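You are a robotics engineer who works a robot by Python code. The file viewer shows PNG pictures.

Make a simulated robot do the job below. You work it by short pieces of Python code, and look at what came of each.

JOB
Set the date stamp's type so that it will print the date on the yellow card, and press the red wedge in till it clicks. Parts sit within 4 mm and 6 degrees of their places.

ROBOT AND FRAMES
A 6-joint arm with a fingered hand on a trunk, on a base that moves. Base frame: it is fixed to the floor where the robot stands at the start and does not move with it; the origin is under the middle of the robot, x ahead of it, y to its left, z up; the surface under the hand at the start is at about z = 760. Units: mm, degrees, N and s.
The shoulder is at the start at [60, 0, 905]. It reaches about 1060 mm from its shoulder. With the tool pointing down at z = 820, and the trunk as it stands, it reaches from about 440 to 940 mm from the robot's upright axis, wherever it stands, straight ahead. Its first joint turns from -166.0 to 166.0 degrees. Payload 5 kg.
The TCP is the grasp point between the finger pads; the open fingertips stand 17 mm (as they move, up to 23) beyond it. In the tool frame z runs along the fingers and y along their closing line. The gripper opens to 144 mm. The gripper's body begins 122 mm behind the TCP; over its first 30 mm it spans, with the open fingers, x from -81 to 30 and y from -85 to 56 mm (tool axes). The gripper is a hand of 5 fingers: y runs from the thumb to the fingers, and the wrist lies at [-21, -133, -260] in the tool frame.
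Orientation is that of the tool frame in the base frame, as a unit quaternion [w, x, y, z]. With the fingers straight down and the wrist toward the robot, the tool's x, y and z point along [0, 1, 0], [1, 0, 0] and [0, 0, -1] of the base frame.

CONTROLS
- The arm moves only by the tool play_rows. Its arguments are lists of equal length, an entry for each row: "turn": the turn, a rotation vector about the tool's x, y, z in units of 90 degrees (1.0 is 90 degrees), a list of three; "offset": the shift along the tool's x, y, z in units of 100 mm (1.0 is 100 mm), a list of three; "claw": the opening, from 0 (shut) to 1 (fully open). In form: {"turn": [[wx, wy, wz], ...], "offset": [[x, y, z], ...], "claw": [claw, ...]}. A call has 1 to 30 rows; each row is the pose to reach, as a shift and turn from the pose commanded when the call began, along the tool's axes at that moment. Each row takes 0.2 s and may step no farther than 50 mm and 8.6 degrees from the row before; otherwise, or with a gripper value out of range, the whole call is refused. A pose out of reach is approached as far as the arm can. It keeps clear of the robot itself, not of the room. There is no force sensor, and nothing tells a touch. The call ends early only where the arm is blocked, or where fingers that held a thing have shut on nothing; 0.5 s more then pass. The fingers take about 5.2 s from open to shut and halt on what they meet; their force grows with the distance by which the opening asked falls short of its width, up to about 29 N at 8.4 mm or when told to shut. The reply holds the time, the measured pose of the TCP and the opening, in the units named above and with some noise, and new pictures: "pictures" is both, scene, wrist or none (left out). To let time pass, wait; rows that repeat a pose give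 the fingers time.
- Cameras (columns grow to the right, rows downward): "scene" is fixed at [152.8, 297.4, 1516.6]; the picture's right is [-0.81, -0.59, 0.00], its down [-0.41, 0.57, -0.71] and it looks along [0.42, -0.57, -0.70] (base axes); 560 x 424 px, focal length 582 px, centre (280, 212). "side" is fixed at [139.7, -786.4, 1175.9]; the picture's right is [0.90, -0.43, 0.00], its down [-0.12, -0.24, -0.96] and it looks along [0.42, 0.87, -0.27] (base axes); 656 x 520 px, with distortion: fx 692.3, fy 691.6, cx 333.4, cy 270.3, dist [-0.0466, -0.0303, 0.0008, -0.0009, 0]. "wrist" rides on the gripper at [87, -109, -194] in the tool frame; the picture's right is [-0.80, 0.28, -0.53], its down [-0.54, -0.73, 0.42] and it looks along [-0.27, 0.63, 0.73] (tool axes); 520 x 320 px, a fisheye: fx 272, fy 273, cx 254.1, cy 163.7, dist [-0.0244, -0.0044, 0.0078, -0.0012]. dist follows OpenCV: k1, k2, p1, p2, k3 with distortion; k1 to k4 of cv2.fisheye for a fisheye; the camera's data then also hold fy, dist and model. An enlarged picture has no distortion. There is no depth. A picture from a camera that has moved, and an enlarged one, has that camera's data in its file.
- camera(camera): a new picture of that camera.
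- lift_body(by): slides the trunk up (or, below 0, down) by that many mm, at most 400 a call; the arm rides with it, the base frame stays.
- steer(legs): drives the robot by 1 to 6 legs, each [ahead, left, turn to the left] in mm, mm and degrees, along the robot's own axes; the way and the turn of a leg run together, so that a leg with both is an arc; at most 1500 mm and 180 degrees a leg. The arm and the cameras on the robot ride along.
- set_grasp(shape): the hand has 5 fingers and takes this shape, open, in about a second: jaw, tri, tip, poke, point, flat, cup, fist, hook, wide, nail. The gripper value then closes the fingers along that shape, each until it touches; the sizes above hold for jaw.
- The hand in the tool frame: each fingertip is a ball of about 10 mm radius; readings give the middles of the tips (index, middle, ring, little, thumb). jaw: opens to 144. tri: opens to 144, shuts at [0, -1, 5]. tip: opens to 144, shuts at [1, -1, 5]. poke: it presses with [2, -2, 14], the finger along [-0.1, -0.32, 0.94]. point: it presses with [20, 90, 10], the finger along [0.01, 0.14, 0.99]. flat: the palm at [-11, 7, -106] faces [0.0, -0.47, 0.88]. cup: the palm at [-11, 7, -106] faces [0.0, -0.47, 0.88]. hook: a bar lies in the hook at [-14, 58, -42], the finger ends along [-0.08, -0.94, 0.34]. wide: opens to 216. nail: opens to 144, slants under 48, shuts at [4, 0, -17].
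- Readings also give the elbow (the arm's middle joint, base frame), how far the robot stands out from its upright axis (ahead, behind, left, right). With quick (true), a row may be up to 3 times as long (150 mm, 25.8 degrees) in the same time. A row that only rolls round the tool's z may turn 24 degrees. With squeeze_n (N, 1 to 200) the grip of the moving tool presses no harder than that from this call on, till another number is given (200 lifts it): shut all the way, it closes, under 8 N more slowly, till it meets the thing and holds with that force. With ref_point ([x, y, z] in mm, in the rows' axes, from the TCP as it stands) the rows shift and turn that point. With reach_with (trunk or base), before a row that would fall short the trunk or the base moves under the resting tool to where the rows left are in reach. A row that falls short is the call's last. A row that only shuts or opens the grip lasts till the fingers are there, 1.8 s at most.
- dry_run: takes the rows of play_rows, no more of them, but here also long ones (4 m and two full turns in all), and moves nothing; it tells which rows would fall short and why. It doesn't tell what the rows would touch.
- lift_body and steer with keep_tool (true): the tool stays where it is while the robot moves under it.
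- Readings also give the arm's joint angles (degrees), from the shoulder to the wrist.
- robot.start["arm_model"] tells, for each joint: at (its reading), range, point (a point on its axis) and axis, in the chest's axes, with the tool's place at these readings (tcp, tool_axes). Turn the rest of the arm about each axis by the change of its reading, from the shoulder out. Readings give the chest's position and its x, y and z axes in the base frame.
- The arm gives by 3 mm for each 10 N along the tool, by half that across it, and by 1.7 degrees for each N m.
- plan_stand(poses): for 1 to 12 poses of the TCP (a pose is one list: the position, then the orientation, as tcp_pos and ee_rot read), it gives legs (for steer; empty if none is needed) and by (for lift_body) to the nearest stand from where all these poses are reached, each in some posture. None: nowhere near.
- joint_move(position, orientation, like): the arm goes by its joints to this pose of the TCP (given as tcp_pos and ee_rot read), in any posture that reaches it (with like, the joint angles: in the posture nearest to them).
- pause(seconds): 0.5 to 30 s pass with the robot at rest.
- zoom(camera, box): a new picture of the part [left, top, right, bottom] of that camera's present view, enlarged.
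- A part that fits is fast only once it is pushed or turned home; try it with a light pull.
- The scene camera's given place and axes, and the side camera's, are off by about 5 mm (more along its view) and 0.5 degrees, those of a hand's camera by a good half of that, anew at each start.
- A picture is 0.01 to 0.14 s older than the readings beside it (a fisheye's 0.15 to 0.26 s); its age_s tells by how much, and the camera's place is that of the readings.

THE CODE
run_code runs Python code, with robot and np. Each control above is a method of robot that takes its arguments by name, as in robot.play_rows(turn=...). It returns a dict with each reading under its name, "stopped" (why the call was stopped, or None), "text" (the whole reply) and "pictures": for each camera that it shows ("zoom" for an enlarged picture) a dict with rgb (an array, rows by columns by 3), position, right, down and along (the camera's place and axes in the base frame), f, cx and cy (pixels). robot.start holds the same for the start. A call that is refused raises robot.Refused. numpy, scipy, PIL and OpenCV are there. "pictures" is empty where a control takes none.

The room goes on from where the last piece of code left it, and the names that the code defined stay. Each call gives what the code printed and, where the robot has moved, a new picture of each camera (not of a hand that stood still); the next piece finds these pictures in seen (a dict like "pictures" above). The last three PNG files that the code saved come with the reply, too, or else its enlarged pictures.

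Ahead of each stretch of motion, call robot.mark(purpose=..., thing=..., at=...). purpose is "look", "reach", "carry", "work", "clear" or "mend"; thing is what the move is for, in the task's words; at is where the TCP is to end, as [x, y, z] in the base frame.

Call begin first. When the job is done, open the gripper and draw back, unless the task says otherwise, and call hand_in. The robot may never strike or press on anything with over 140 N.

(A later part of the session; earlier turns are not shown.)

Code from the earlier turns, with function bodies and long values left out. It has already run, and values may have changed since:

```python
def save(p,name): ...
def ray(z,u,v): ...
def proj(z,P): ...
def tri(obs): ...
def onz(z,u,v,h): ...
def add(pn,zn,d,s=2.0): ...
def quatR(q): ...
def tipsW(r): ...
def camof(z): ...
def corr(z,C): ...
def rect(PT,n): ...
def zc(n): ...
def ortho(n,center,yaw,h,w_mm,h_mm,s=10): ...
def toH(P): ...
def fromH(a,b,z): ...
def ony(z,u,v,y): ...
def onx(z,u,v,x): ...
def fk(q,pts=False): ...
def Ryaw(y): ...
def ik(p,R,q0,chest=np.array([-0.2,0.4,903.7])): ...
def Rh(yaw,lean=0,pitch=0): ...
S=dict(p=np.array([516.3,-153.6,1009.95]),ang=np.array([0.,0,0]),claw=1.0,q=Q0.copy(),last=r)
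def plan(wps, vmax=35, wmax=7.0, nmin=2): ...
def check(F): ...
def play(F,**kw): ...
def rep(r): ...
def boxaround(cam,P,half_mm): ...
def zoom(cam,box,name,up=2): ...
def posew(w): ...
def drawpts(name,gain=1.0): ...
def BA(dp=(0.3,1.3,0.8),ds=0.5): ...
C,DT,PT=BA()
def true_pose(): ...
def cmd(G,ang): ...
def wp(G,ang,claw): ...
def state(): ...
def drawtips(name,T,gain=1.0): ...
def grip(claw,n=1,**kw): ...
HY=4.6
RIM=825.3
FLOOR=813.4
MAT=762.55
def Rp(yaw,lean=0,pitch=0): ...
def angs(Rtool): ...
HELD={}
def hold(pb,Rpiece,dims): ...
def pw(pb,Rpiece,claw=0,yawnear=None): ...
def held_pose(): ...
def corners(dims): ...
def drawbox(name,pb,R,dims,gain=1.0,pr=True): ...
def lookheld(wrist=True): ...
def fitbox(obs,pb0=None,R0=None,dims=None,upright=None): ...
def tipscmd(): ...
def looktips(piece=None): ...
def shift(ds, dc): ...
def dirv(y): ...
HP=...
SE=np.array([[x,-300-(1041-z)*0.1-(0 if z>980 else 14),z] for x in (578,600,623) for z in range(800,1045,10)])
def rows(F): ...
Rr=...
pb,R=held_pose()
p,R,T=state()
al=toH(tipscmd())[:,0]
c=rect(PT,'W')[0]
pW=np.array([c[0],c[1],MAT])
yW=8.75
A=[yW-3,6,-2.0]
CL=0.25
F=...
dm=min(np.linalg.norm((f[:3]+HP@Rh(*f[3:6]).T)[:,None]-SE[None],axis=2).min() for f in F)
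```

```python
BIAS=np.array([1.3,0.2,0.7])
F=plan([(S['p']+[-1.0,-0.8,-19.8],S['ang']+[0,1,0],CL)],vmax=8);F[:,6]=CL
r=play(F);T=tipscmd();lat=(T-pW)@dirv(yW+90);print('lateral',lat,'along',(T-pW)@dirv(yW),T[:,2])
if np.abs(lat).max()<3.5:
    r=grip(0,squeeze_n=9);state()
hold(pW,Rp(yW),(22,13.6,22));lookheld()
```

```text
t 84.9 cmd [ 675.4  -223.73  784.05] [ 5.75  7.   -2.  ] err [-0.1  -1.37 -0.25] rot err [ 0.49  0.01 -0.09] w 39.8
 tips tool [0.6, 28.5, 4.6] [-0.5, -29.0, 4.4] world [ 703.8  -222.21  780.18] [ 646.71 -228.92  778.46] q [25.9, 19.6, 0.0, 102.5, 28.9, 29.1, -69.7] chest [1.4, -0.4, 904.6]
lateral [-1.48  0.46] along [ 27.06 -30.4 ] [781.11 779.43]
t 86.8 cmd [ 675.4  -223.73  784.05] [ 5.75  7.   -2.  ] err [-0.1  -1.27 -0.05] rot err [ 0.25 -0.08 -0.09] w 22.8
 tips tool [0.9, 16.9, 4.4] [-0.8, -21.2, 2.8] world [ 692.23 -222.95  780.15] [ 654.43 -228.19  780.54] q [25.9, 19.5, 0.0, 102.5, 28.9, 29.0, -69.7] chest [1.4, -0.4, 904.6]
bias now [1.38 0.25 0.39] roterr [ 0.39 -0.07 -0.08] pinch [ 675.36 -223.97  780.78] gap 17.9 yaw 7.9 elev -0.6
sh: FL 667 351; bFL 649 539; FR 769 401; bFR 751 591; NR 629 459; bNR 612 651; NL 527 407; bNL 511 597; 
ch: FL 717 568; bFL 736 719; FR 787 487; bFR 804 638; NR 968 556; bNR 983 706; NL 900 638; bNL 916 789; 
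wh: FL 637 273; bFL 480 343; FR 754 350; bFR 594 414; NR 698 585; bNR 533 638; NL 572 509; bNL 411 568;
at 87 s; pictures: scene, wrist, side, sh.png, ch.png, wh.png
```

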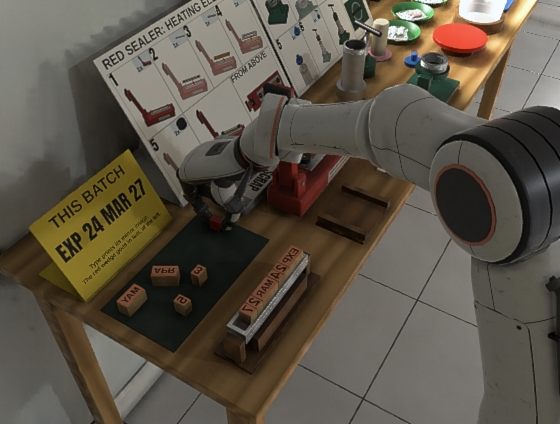

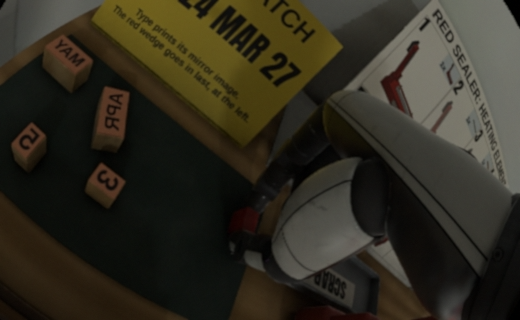

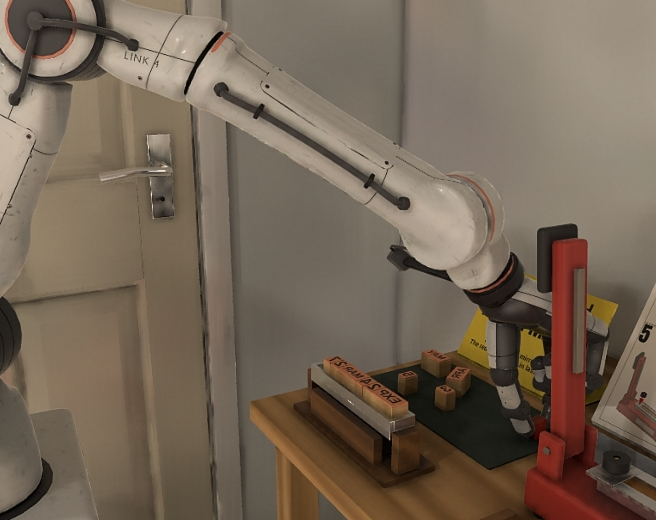

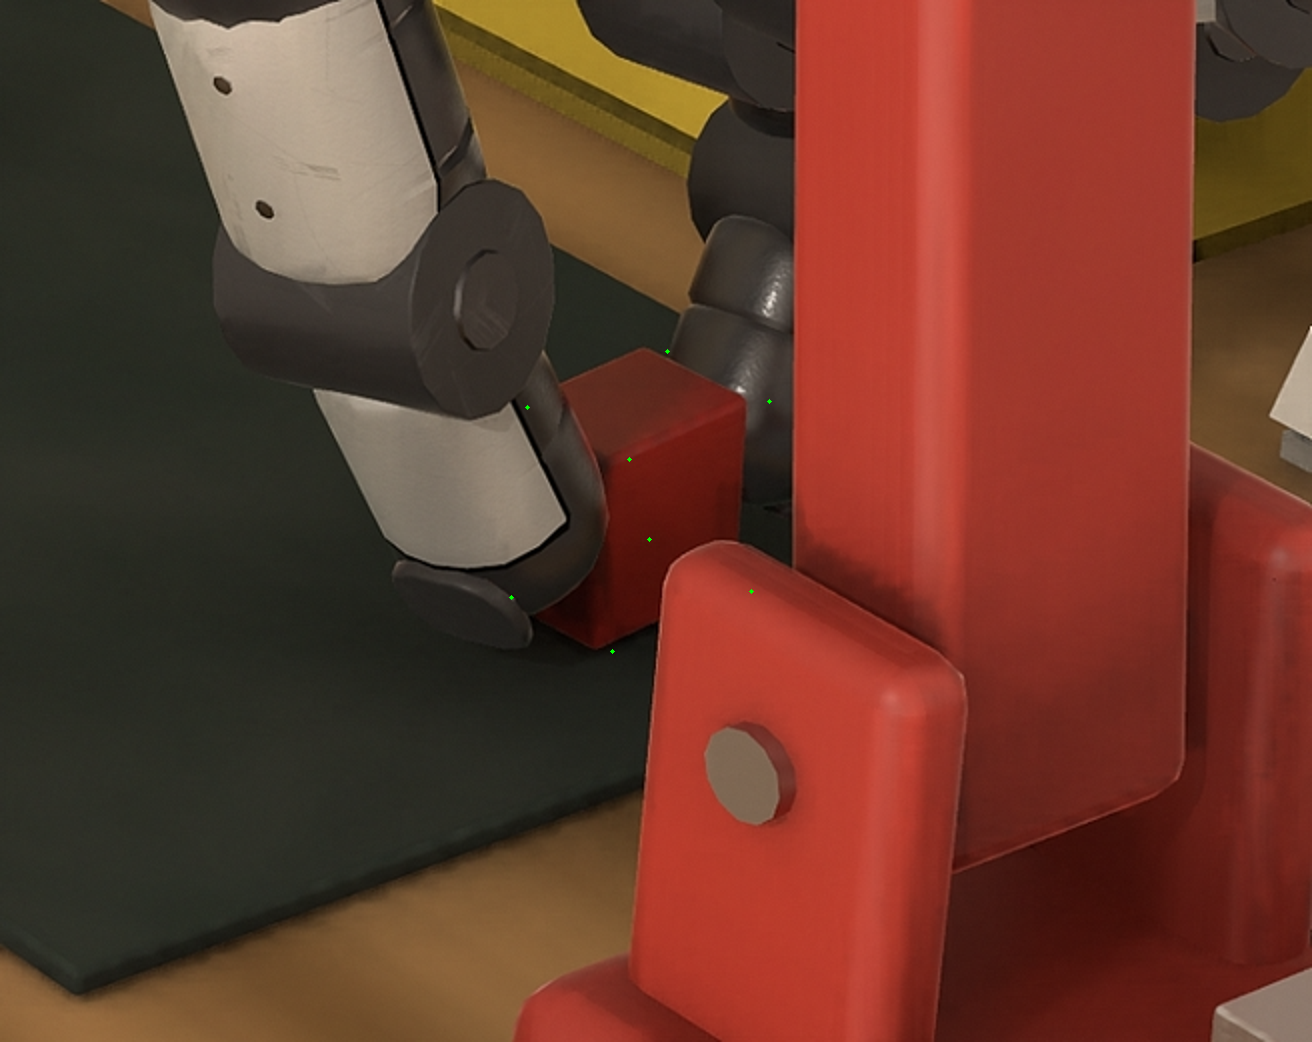

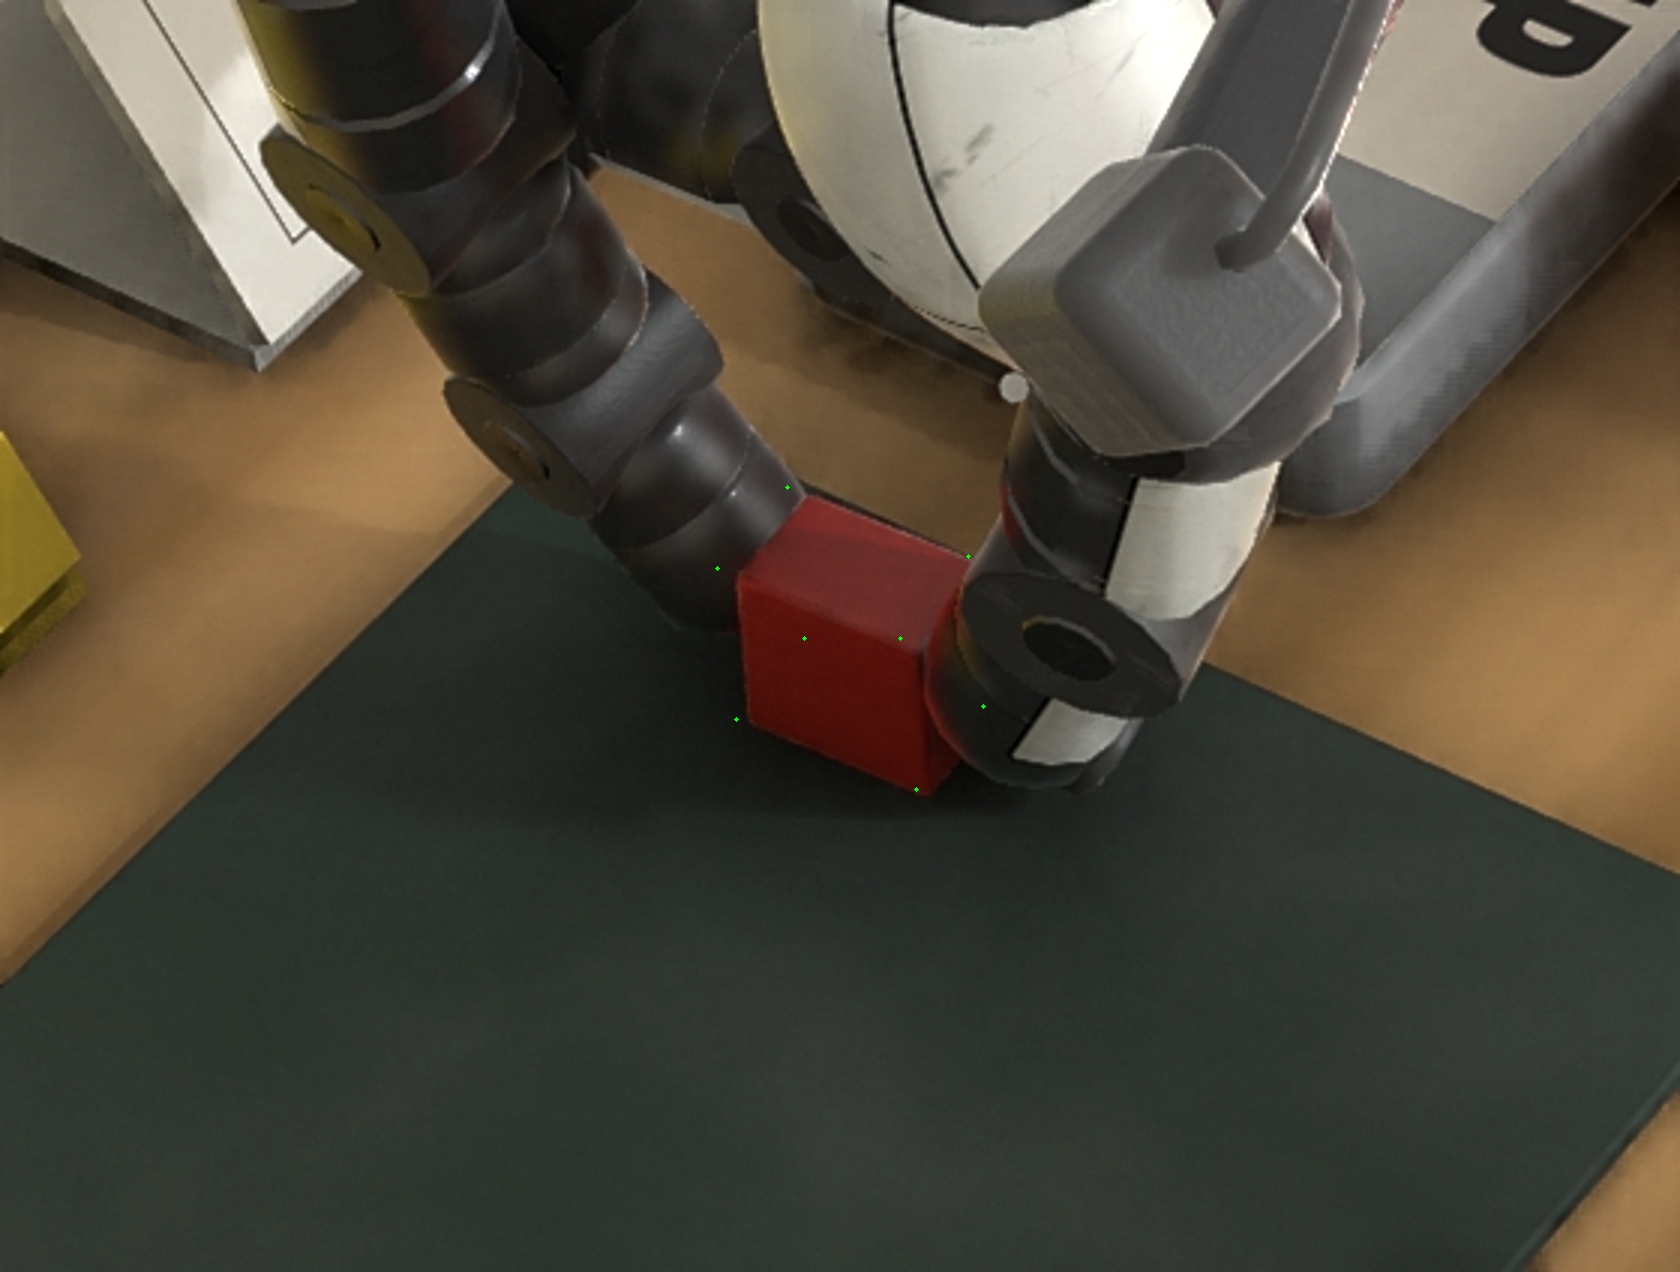

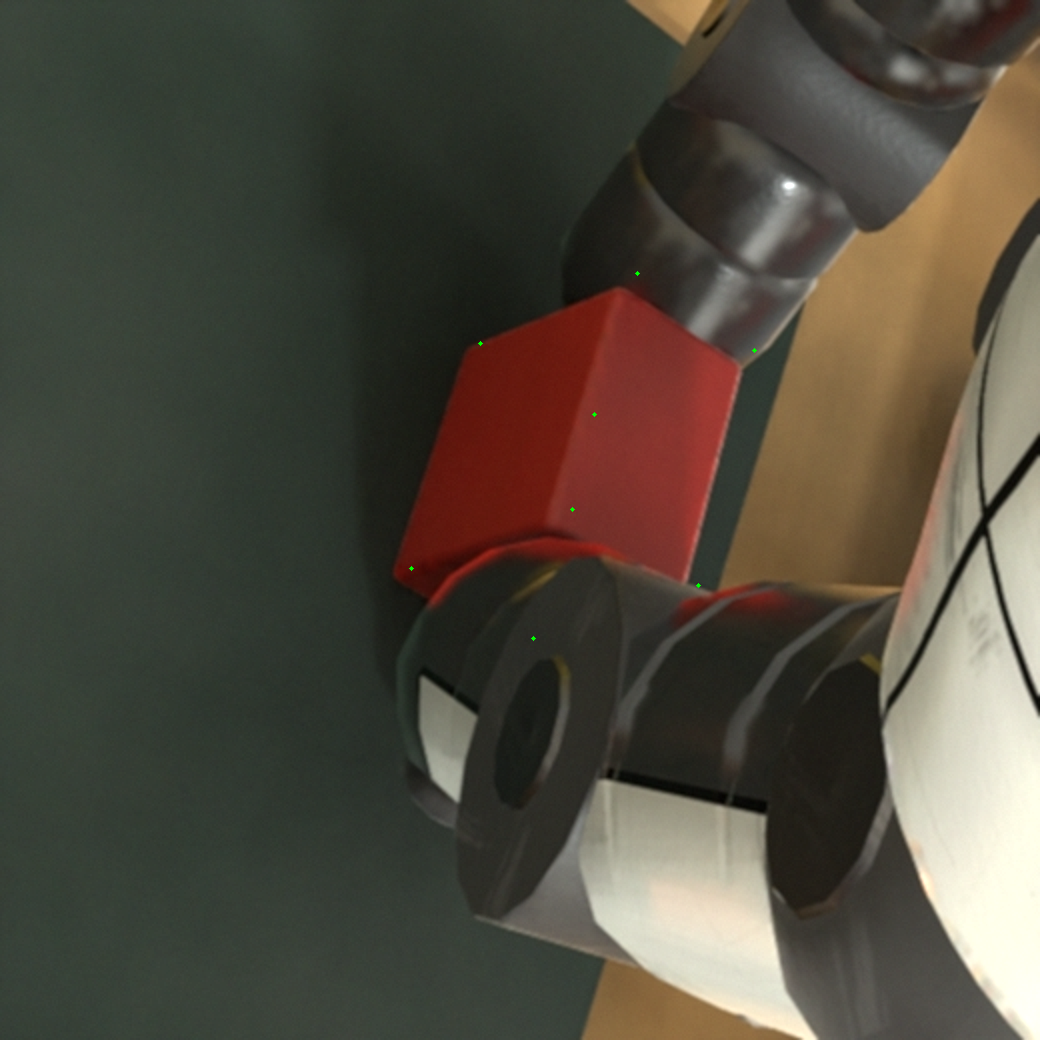

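```python
WD=(22,13.8,22);HELD['dims']=WD
pb,Rr=fitbox(dict(sh=dict(FL=(643,347),FR=(746,397),bNR=(596,651)),ch=dict(FL=(737,575),FR=(808,495),NL=(921,648),bFL=(749,724),bNL=(929,798)),wh=dict(FL=(620,286),FR=(742,367),NL=(552,526),bFL=(467,350),bNL=(393,577))))
hold(pb,Rr,WD)
tgt=fromH(-0.1,139.5,RIM+4)
robot.mark(purpose='carry',thing='red wedge',at=pw(fromH(0,135.3,FLOOR+4),Rp(HY))[0].round(1).tolist())
F=plan([pw(pb+[-1,4,34],Rr),pw([590,-125,RIM+20],Rp(7)),pw(tgt+[12,0,19],Rp(HY)),pw(tgt,Rp(HY))],vmax=26)
print([toH(f[:3]+Rh(*f[3:6])@HELD['t']).round(0).tolist() for f in F]);check(F[-4:])
r=play(F);state();lookheld()
```

```text
rms 0.46 max 1.0 pb [ 676.   -222.94  763.31] slot [180.95 -48.19 763.31] rot about a,b,z [ 0.09 -1.85  4.34] wrist off [ 0.81  0.53 -0.96]
 bottom corners [array([191.4, -40.5, 763.7]), array([192.4, -54.2, 763.7]), array([170.5, -55.9, 763. ]), array([169.5, -42.1, 763. ])]
[[181.0, -48.0, 769.0], [181.0, -46.0, 788.0], [176.0, -36.0, 809.0], [163.0, -19.0, 821.0], [150.0, -0.0, 830.0], [135.0, 19.0, 837.0], [120.0, 37.0, 842.0], [104.0, 56.0, 845.0], [87.0, 74.0, 846.0], [70.0, 92.0, 847.0], [52.0, 109.0, 848.0], [34.0, 126.0, 848.0], [13.0, 138.0, 848.0], [2.0, 139.0, 835.0], [-0.0, 140.0, 829.0]]
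[515.65 -62.04 868.75   1.8    7.12  -0.15   0.  ] [ 10. -17.   0. 130.  -6.  34. -24.] 0.0
[493.72 -51.13 869.05   1.42   7.12  -0.15   0.  ] [  8. -21.   0. 134.  -9.  35. -21.] 0.0
[482.54 -51.06 855.87   1.41   7.12  -0.15   0.  ] [  8. -23.   0. 137.  -8.  33. -21.] 0.0
[480.49 -51.06 850.05   1.41   7.12  -0.15   0.  ] [  9. -23.   0. 137.  -7.  32. -21.] 0.0
t 90.8 cmd [480.49 -51.06 850.05] [ 1.41  7.12 -0.15] err [-1.39 -0.04  1.95] rot err [-0.1   0.    0.14] w 19.3
 tips tool [1.7, 17.6, 5.5] [0.8, -21.4, 4.1] world [496.68 -49.63 846.37] [457.71 -51.4  847.78] q [8.6, -23.0, 0.0, 137.5, -7.2, 32.2, -21.4] chest [0.0, 1.0, 904.1]
bias now [-0.51  0.58  1.67] roterr [-0.02 -0.01 -0.03] pinch [478.62 -49.86 846.78] gap 18.7 yaw 2.4 elev -2.0
sh: FL 717 383; bFL 717 571; FR 779 423; bFR 779 613; NR 602 462; bNR 603 654; NL 541 420; bNL 542 610; 
ch: FL 673 548; bFL 690 710; FR 769 430; bFR 784 592; NR 995 546; bNR 1006 708; NL 900 667; bNL 913 828; 
wh: FL 631 282; bFL 476 343; FR 750 360; bFR 591 415; NR 688 598; bNR 524 641; NL 561 521; bNL 401 570;
at 91 s; pictures: scene, wrist, side, sh.png, ch.png, wh.png
```

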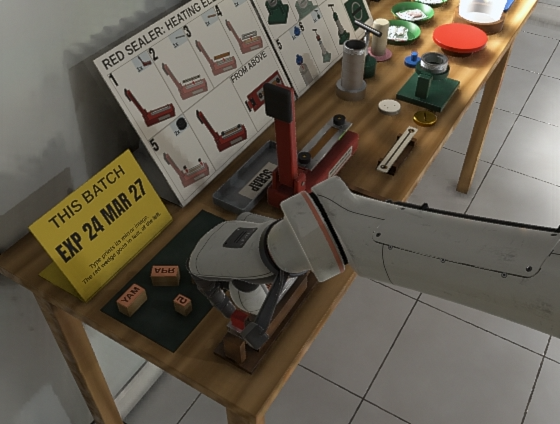

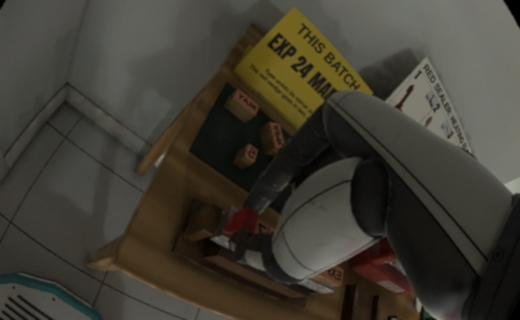

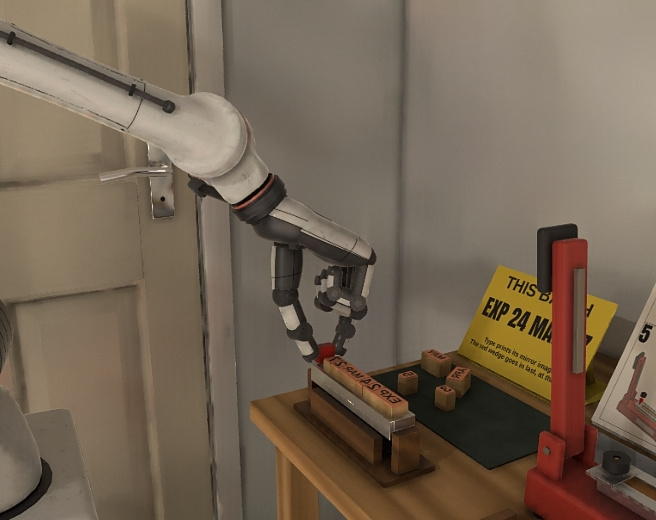

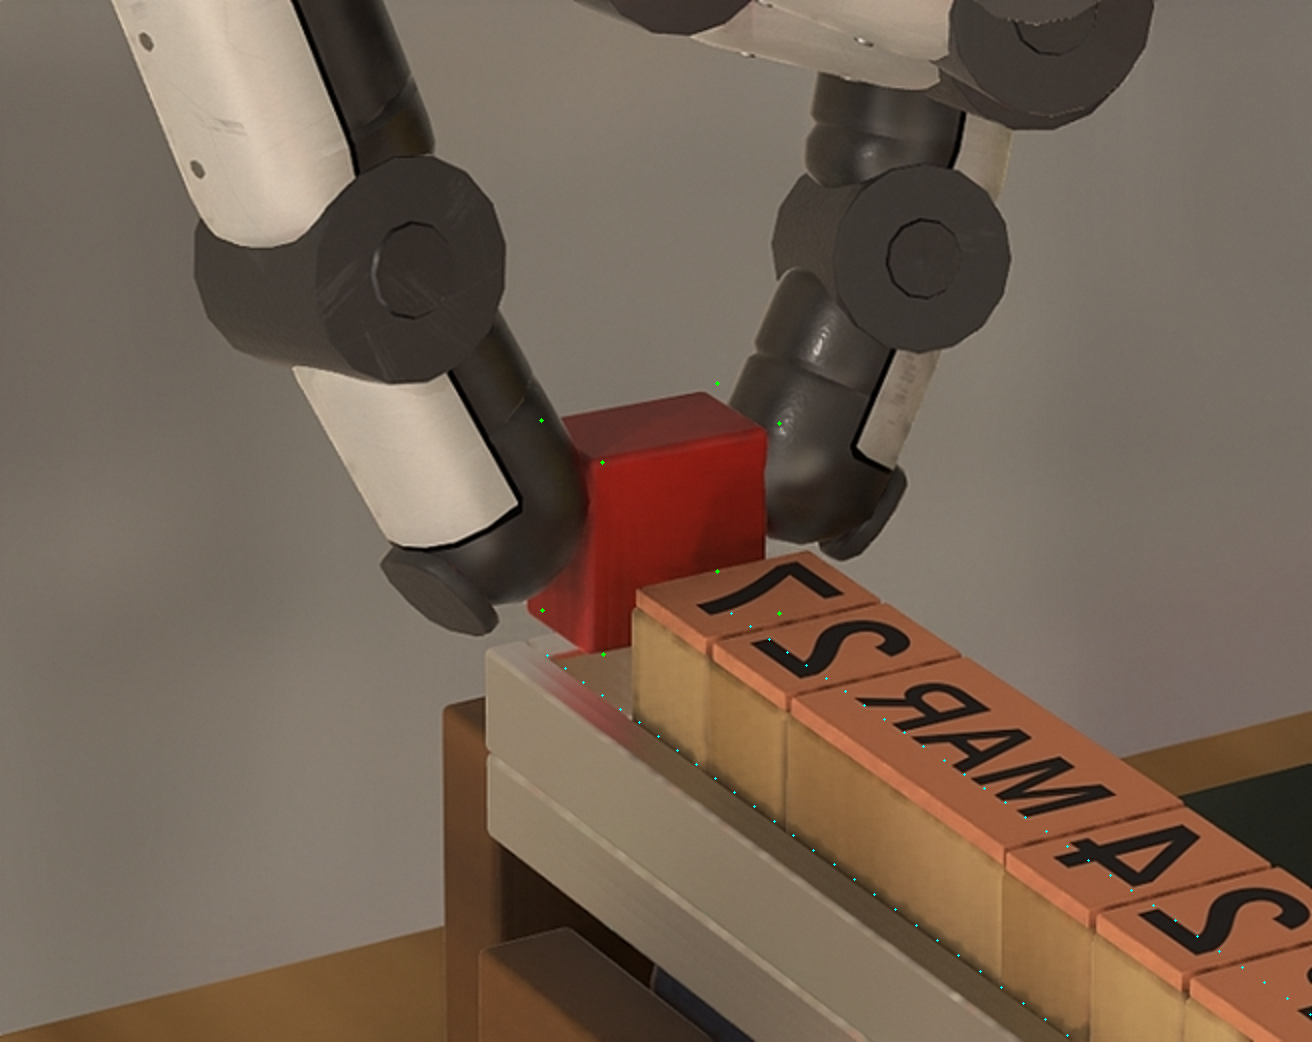

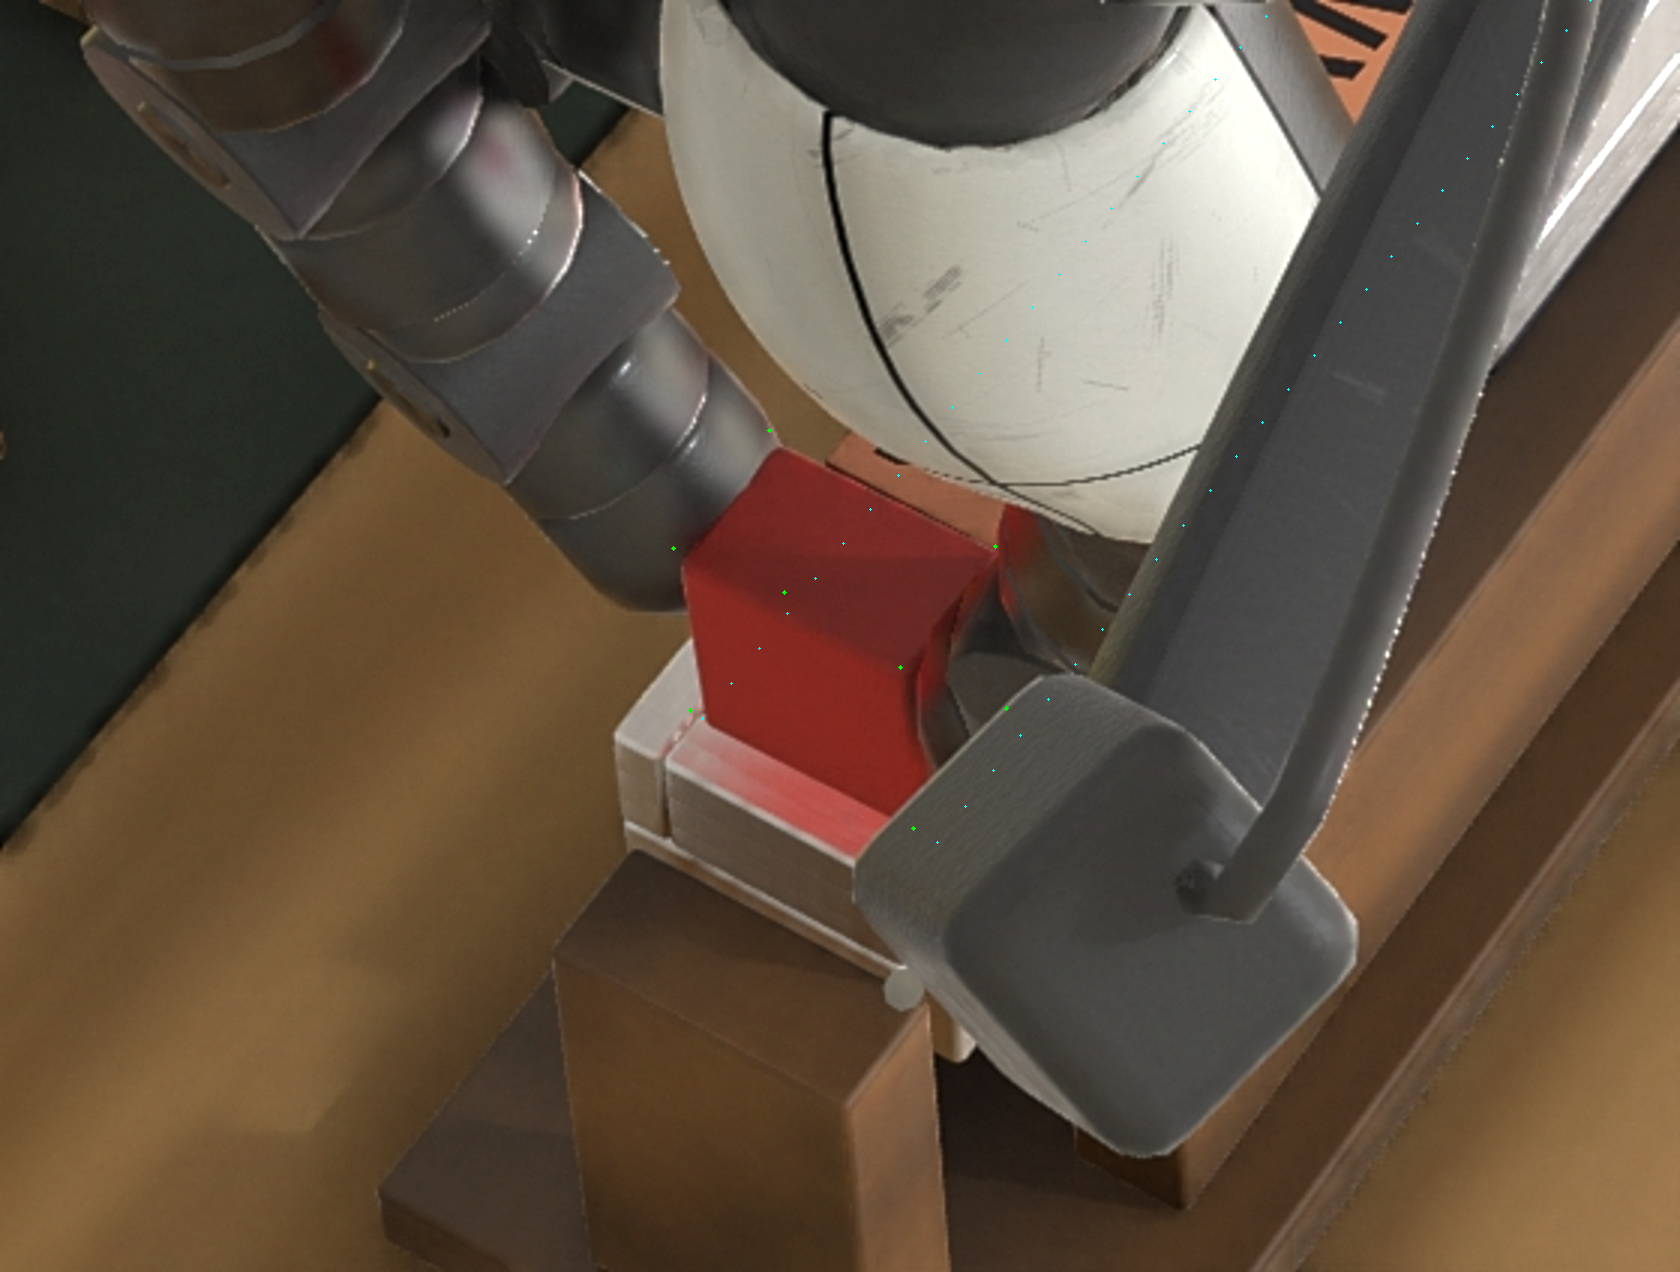

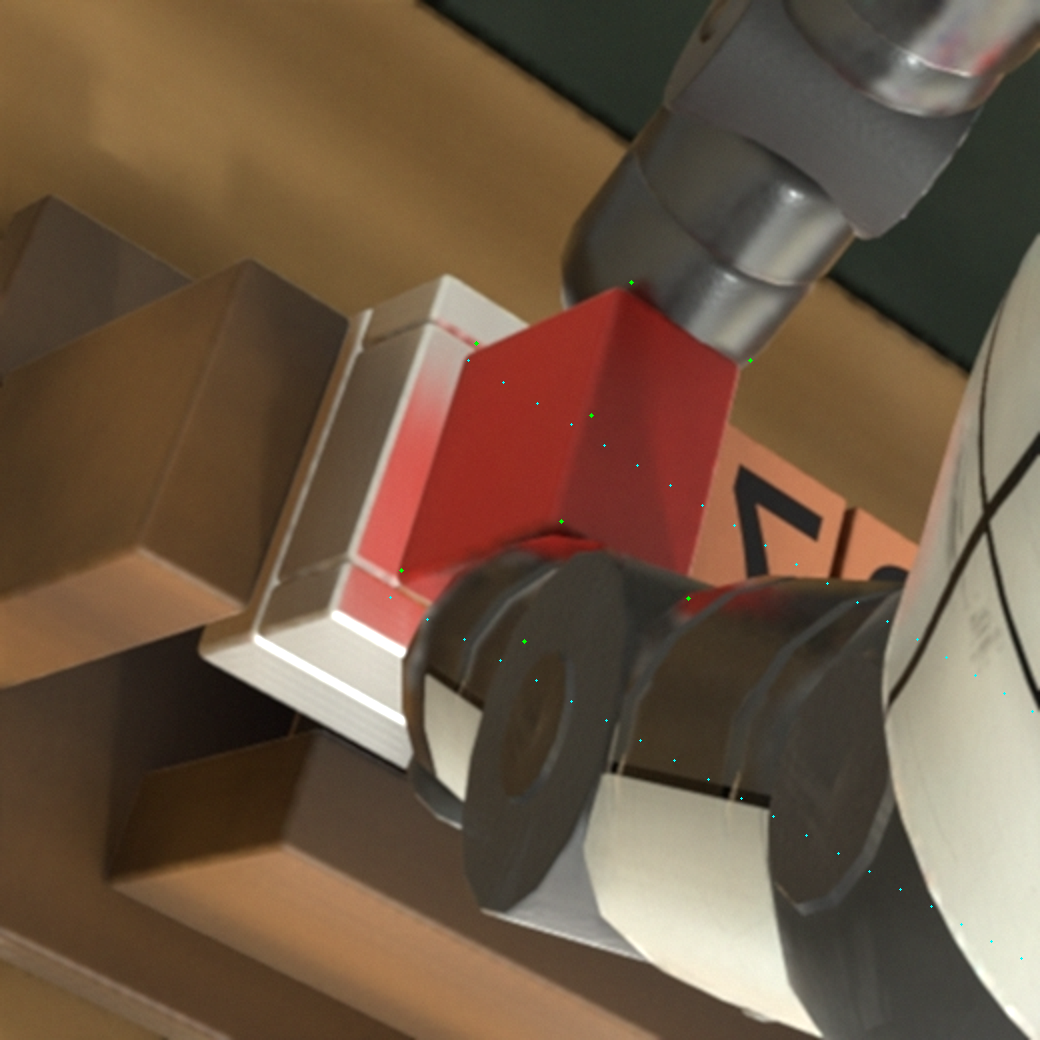

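```python
pb,Rr=fitbox(dict(sh=dict(FL=(705,391),FR=(768,429),NR=(592,463),bNL=(527,609),bNR=(589,653)),ch=dict(FL=(682,563),FR=(778,445),bFL=(706,724)),wh=dict(FL=(621,287),FR=(740,366),bFL=(469,352),bNL=(399,580))))
hold(pb,Rr,WD)
F=plan([pw(fromH(-0.1,135.3,RIM+2),Rp(HY)),pw(fromH(-0.1,135.3,RIM-1.0),Rp(HY))],vmax=2.2,wmax=2.5)
r=play(F);state();lookheld()
```

```text
rms 0.67 max 2.0 pb [478.79 -50.23 829.1 ] slot [ -1.78 139.78 829.1 ] rot about a,b,z [-0.4   1.5   0.14] wrist off [ 1.15 -0.42 -0.76]
 bottom corners [array([  9.2, 146.7, 828.8]), array([  9.2, 132.9, 828.9]), array([-12.8, 132.9, 829.4]), array([-12.8, 146.7, 829.3])]
t 92.2 cmd [481.98 -55.58 845.28] [ 1.26  6.63 -1.63] err [-0.38 -0.12  1.92] rot err [-0.12 -0.16  0.22] w 19.3
 tips tool [0.6, 16.7, 4.7] [0.8, -21.4, 4.1] world [498.43 -55.22 842.98] [460.34 -55.94 842.37] q [10.0, -22.9, 0.0, 138.6, -3.0, 29.3, -24.5] chest [-0.1, 1.0, 904.2]
bias now [1.94 0.71 0.74] roterr [-0.06 -0.01  0.1 ] pinch [482.25 -54.73 841.51] gap 17.8 yaw 1.0 elev 0.8
sh: FL 713 380; bFL 713 567; FR 776 421; bFR 775 611; NR 598 460; bNR 599 652; NL 537 418; bNL 538 608; 
ch: FL 682 549; bFL 698 708; FR 777 433; bFR 791 592; NR 999 547; bNR 1009 706; NL 906 666; bNL 918 824; 
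wh: FL 619 316; bFL 462 382; FR 740 394; bFR 579 454; NR 682 635; bNR 515 684; NL 552 558; bNL 390 613;
at 92 s; pictures: scene, wrist, side, sh.png, ch.png, wh.png
```

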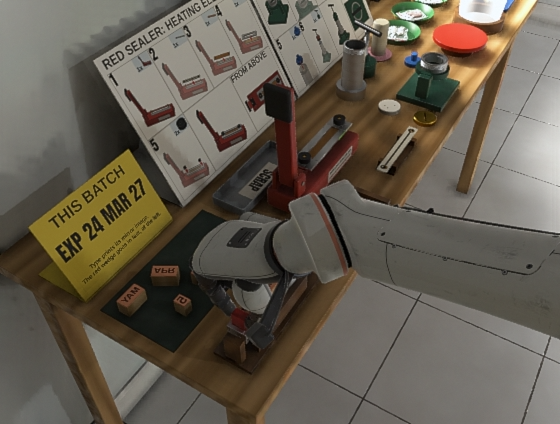

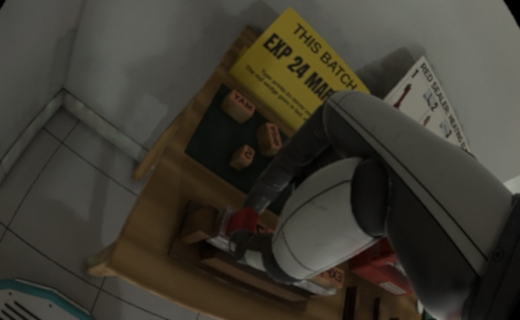

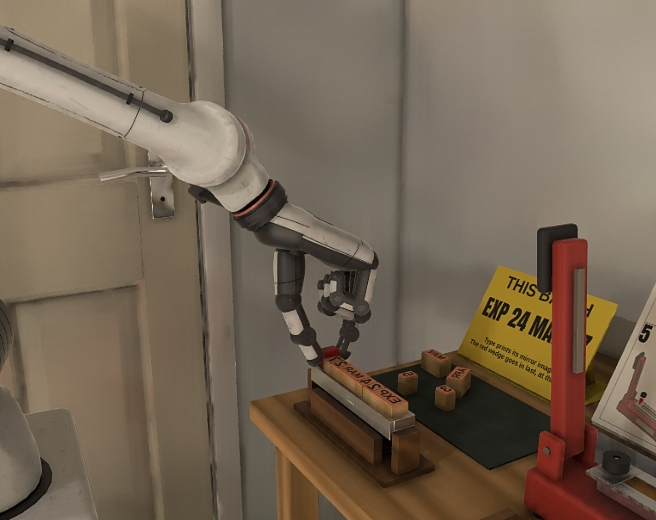

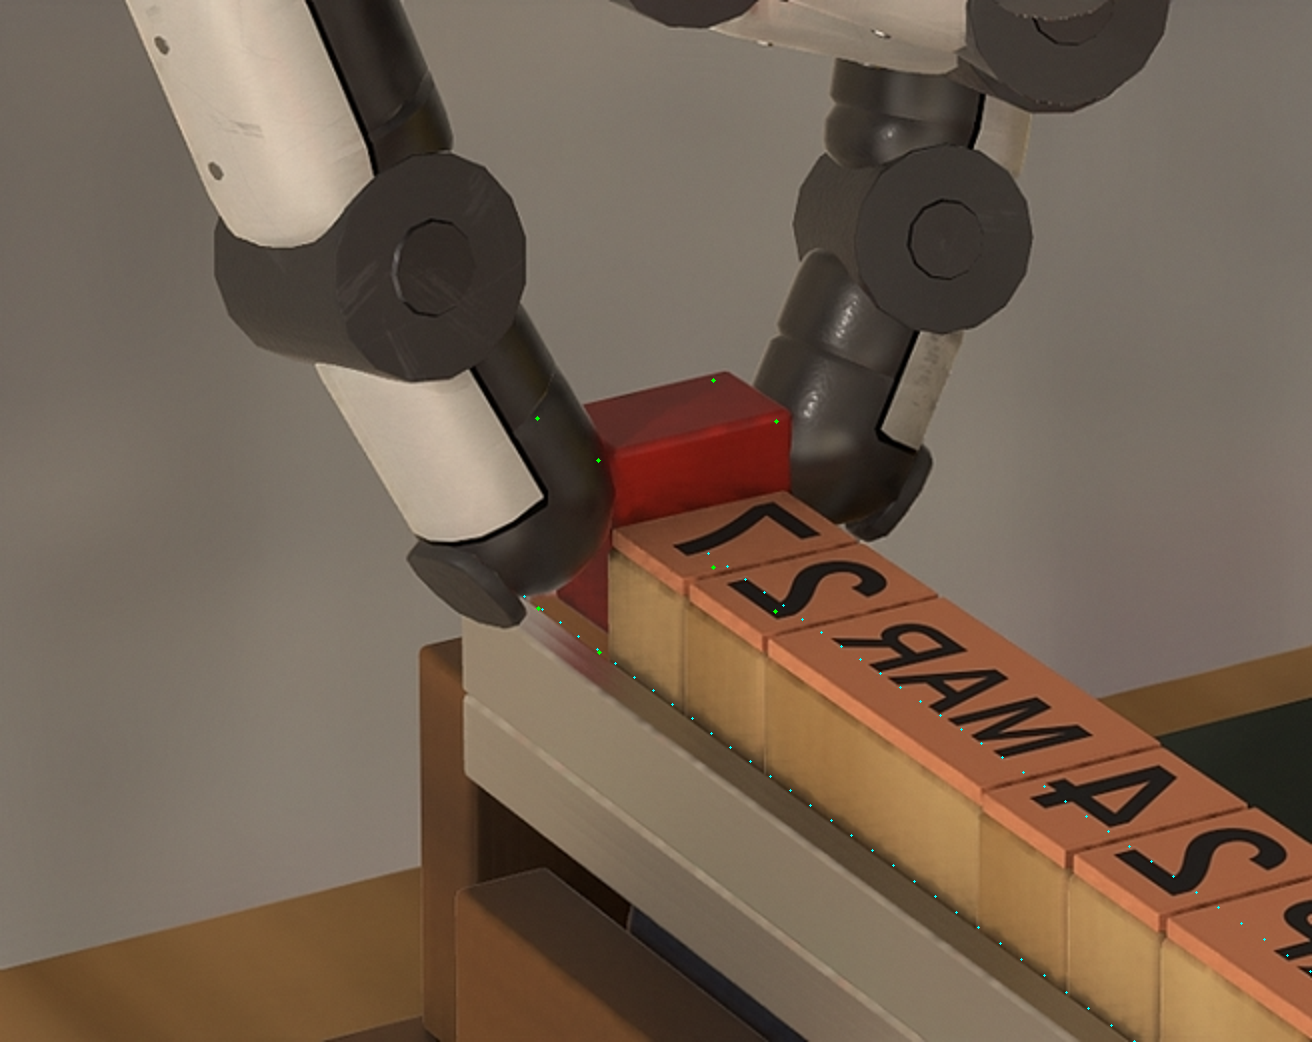

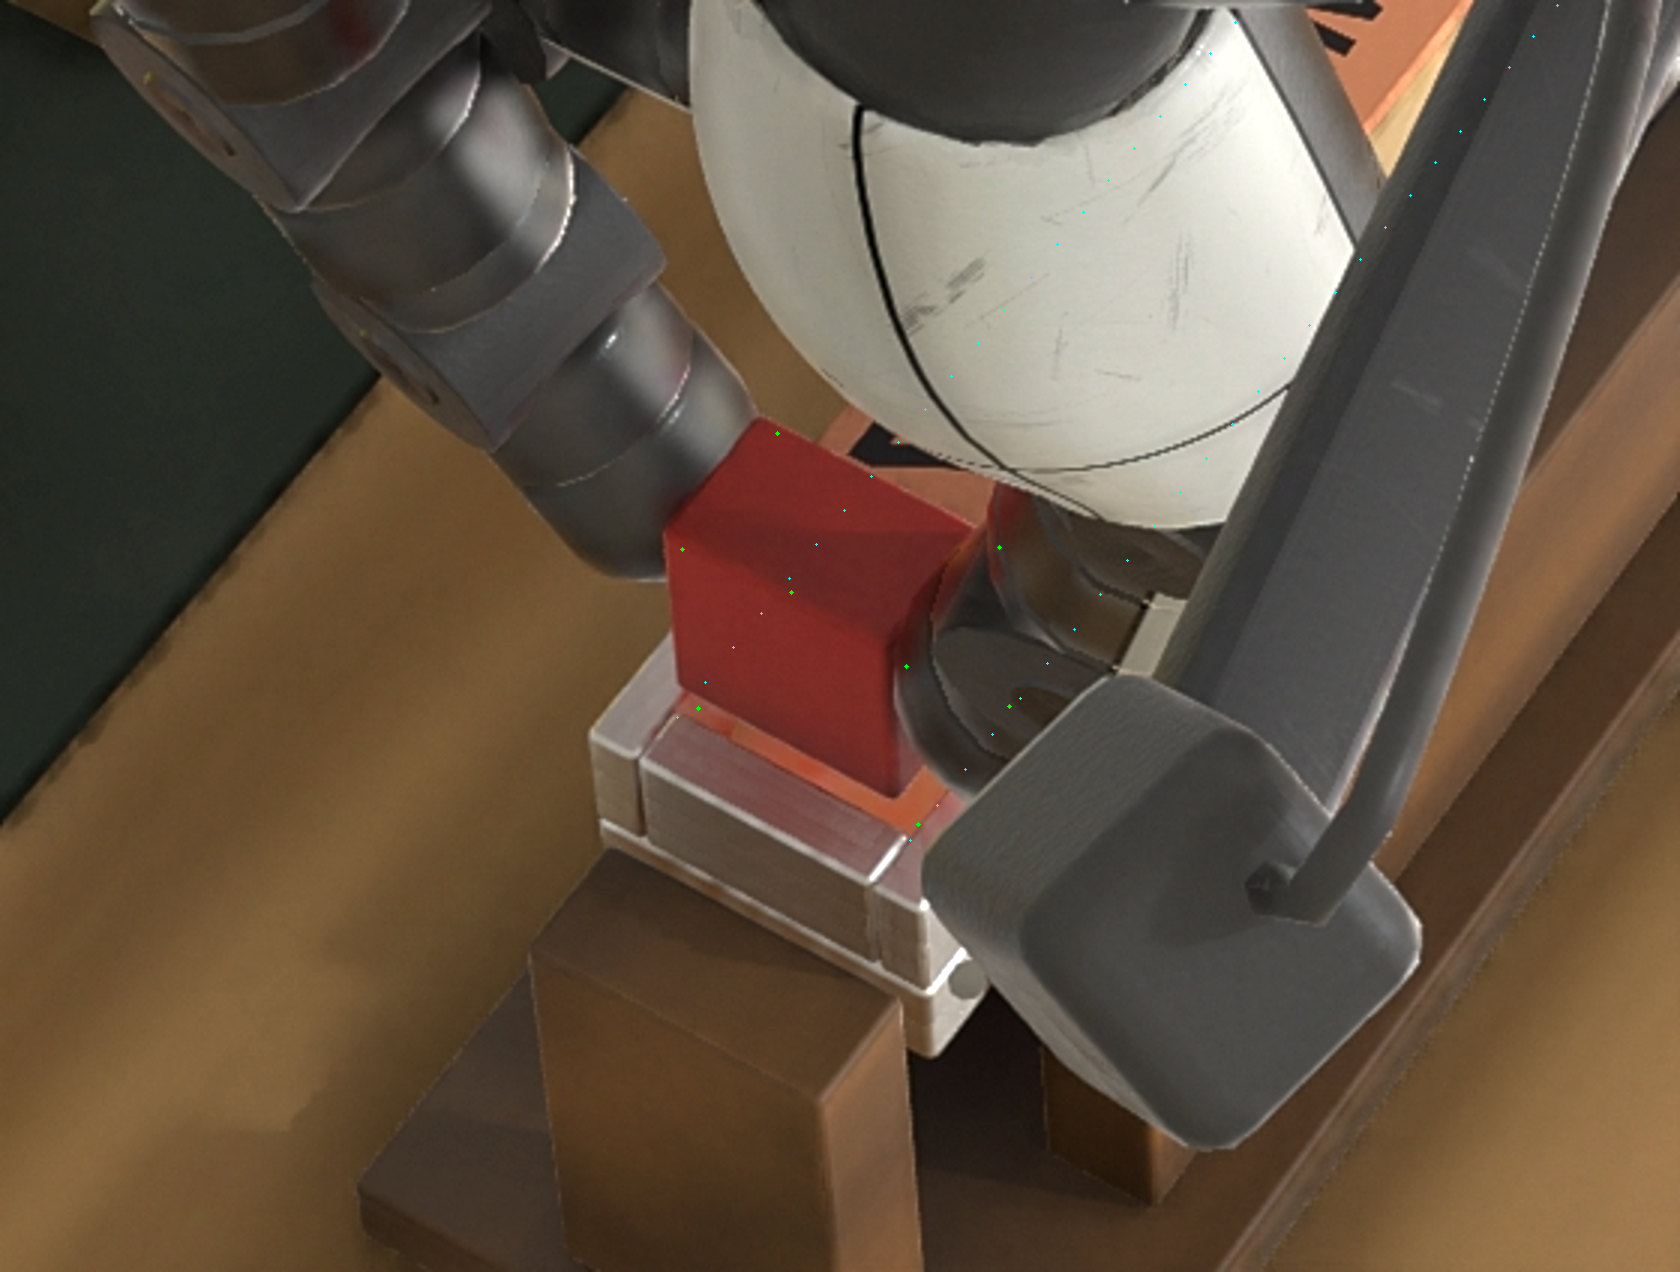

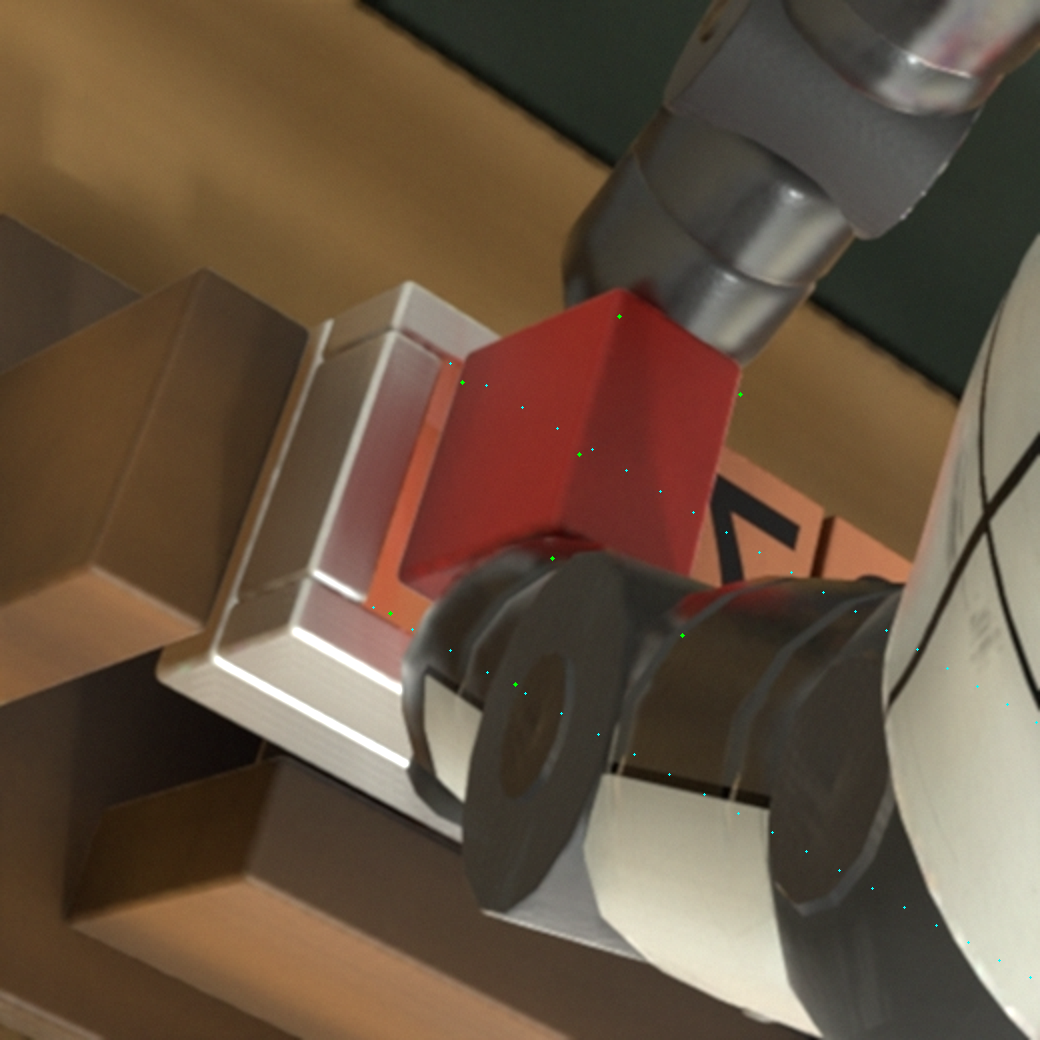

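```python
pb,Rr=fitbox(dict(sh=dict(FL=(725,371),FR=(791,412),NR=(614,453),bNL=(556,595)),ch=dict(FL=(664,528),FR=(762,415),NL=(889,641),bFL=(679,684),bNL=(895,801)),wh=dict(FL=(621,288),FR=(742,369),bFL=(468,355),bNL=(399,580))))
```

```text
rms 1.01 max 2.7 pb [482.86 -54.67 825.23] slot [  1.93 135.03 825.23] rot about a,b,z [ 0.21 -0.57 -0.36] wrist off [ 0.99  0.37 -1.79]
 bottom corners [array([ 13. , 141.9, 825.4]), array([ 12.9, 128.1, 825.3]), array([ -9.1, 128.2, 825.1]), array([ -9. , 142. , 825.1])]
at 92 s; pictures: none, as the robot has not moved
```

```python
hold(pb-[0,0,0.7],Rr,WD)
F=plan([pw(fromH(1.6,135.1,RIM+1.2),Rr),pw(fromH(0.4,135.3,RIM+0.9),Rr)],vmax=2.2,wmax=2.5)
r=play(F);state();lookheld(False)
```

```text
t 93.2 cmd [480.43 -55.44 846.95] [ 1.26  6.63 -1.63] err [-1.23  0.64  1.15] rot err [-0.04 -0.07  0.22] w 19.3
 tips tool [0.8, 16.7, 5.6] [0.8, -21.4, 4.1] world [496.05 -54.22 842.94] [457.93 -55.03 843.3 ] q [10.1, -23.3, 0.0, 138.8, -3.0, 29.6, -24.7] chest [0.0, 1.0, 904.1]
bias now [ 0.16 -0.71 -0.42] roterr [-0.04  0.02  0.19] pinch [478.93 -55.96 841.55] gap 17.8 yaw 1.2 elev -0.6
sh: FL 716 374; bFL 717 561; FR 778 416; bFR 779 605; NR 600 456; bNR 602 648; NL 539 414; bNL 542 603; 
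ch: FL 686 548; bFL 699 708; FR 782 431; bFR 794 592; NR 1006 549; bNR 1014 710; NL 911 668; bNL 921 828;
at 93 s; pictures: scene, wrist, side, sh.png, ch.png
```

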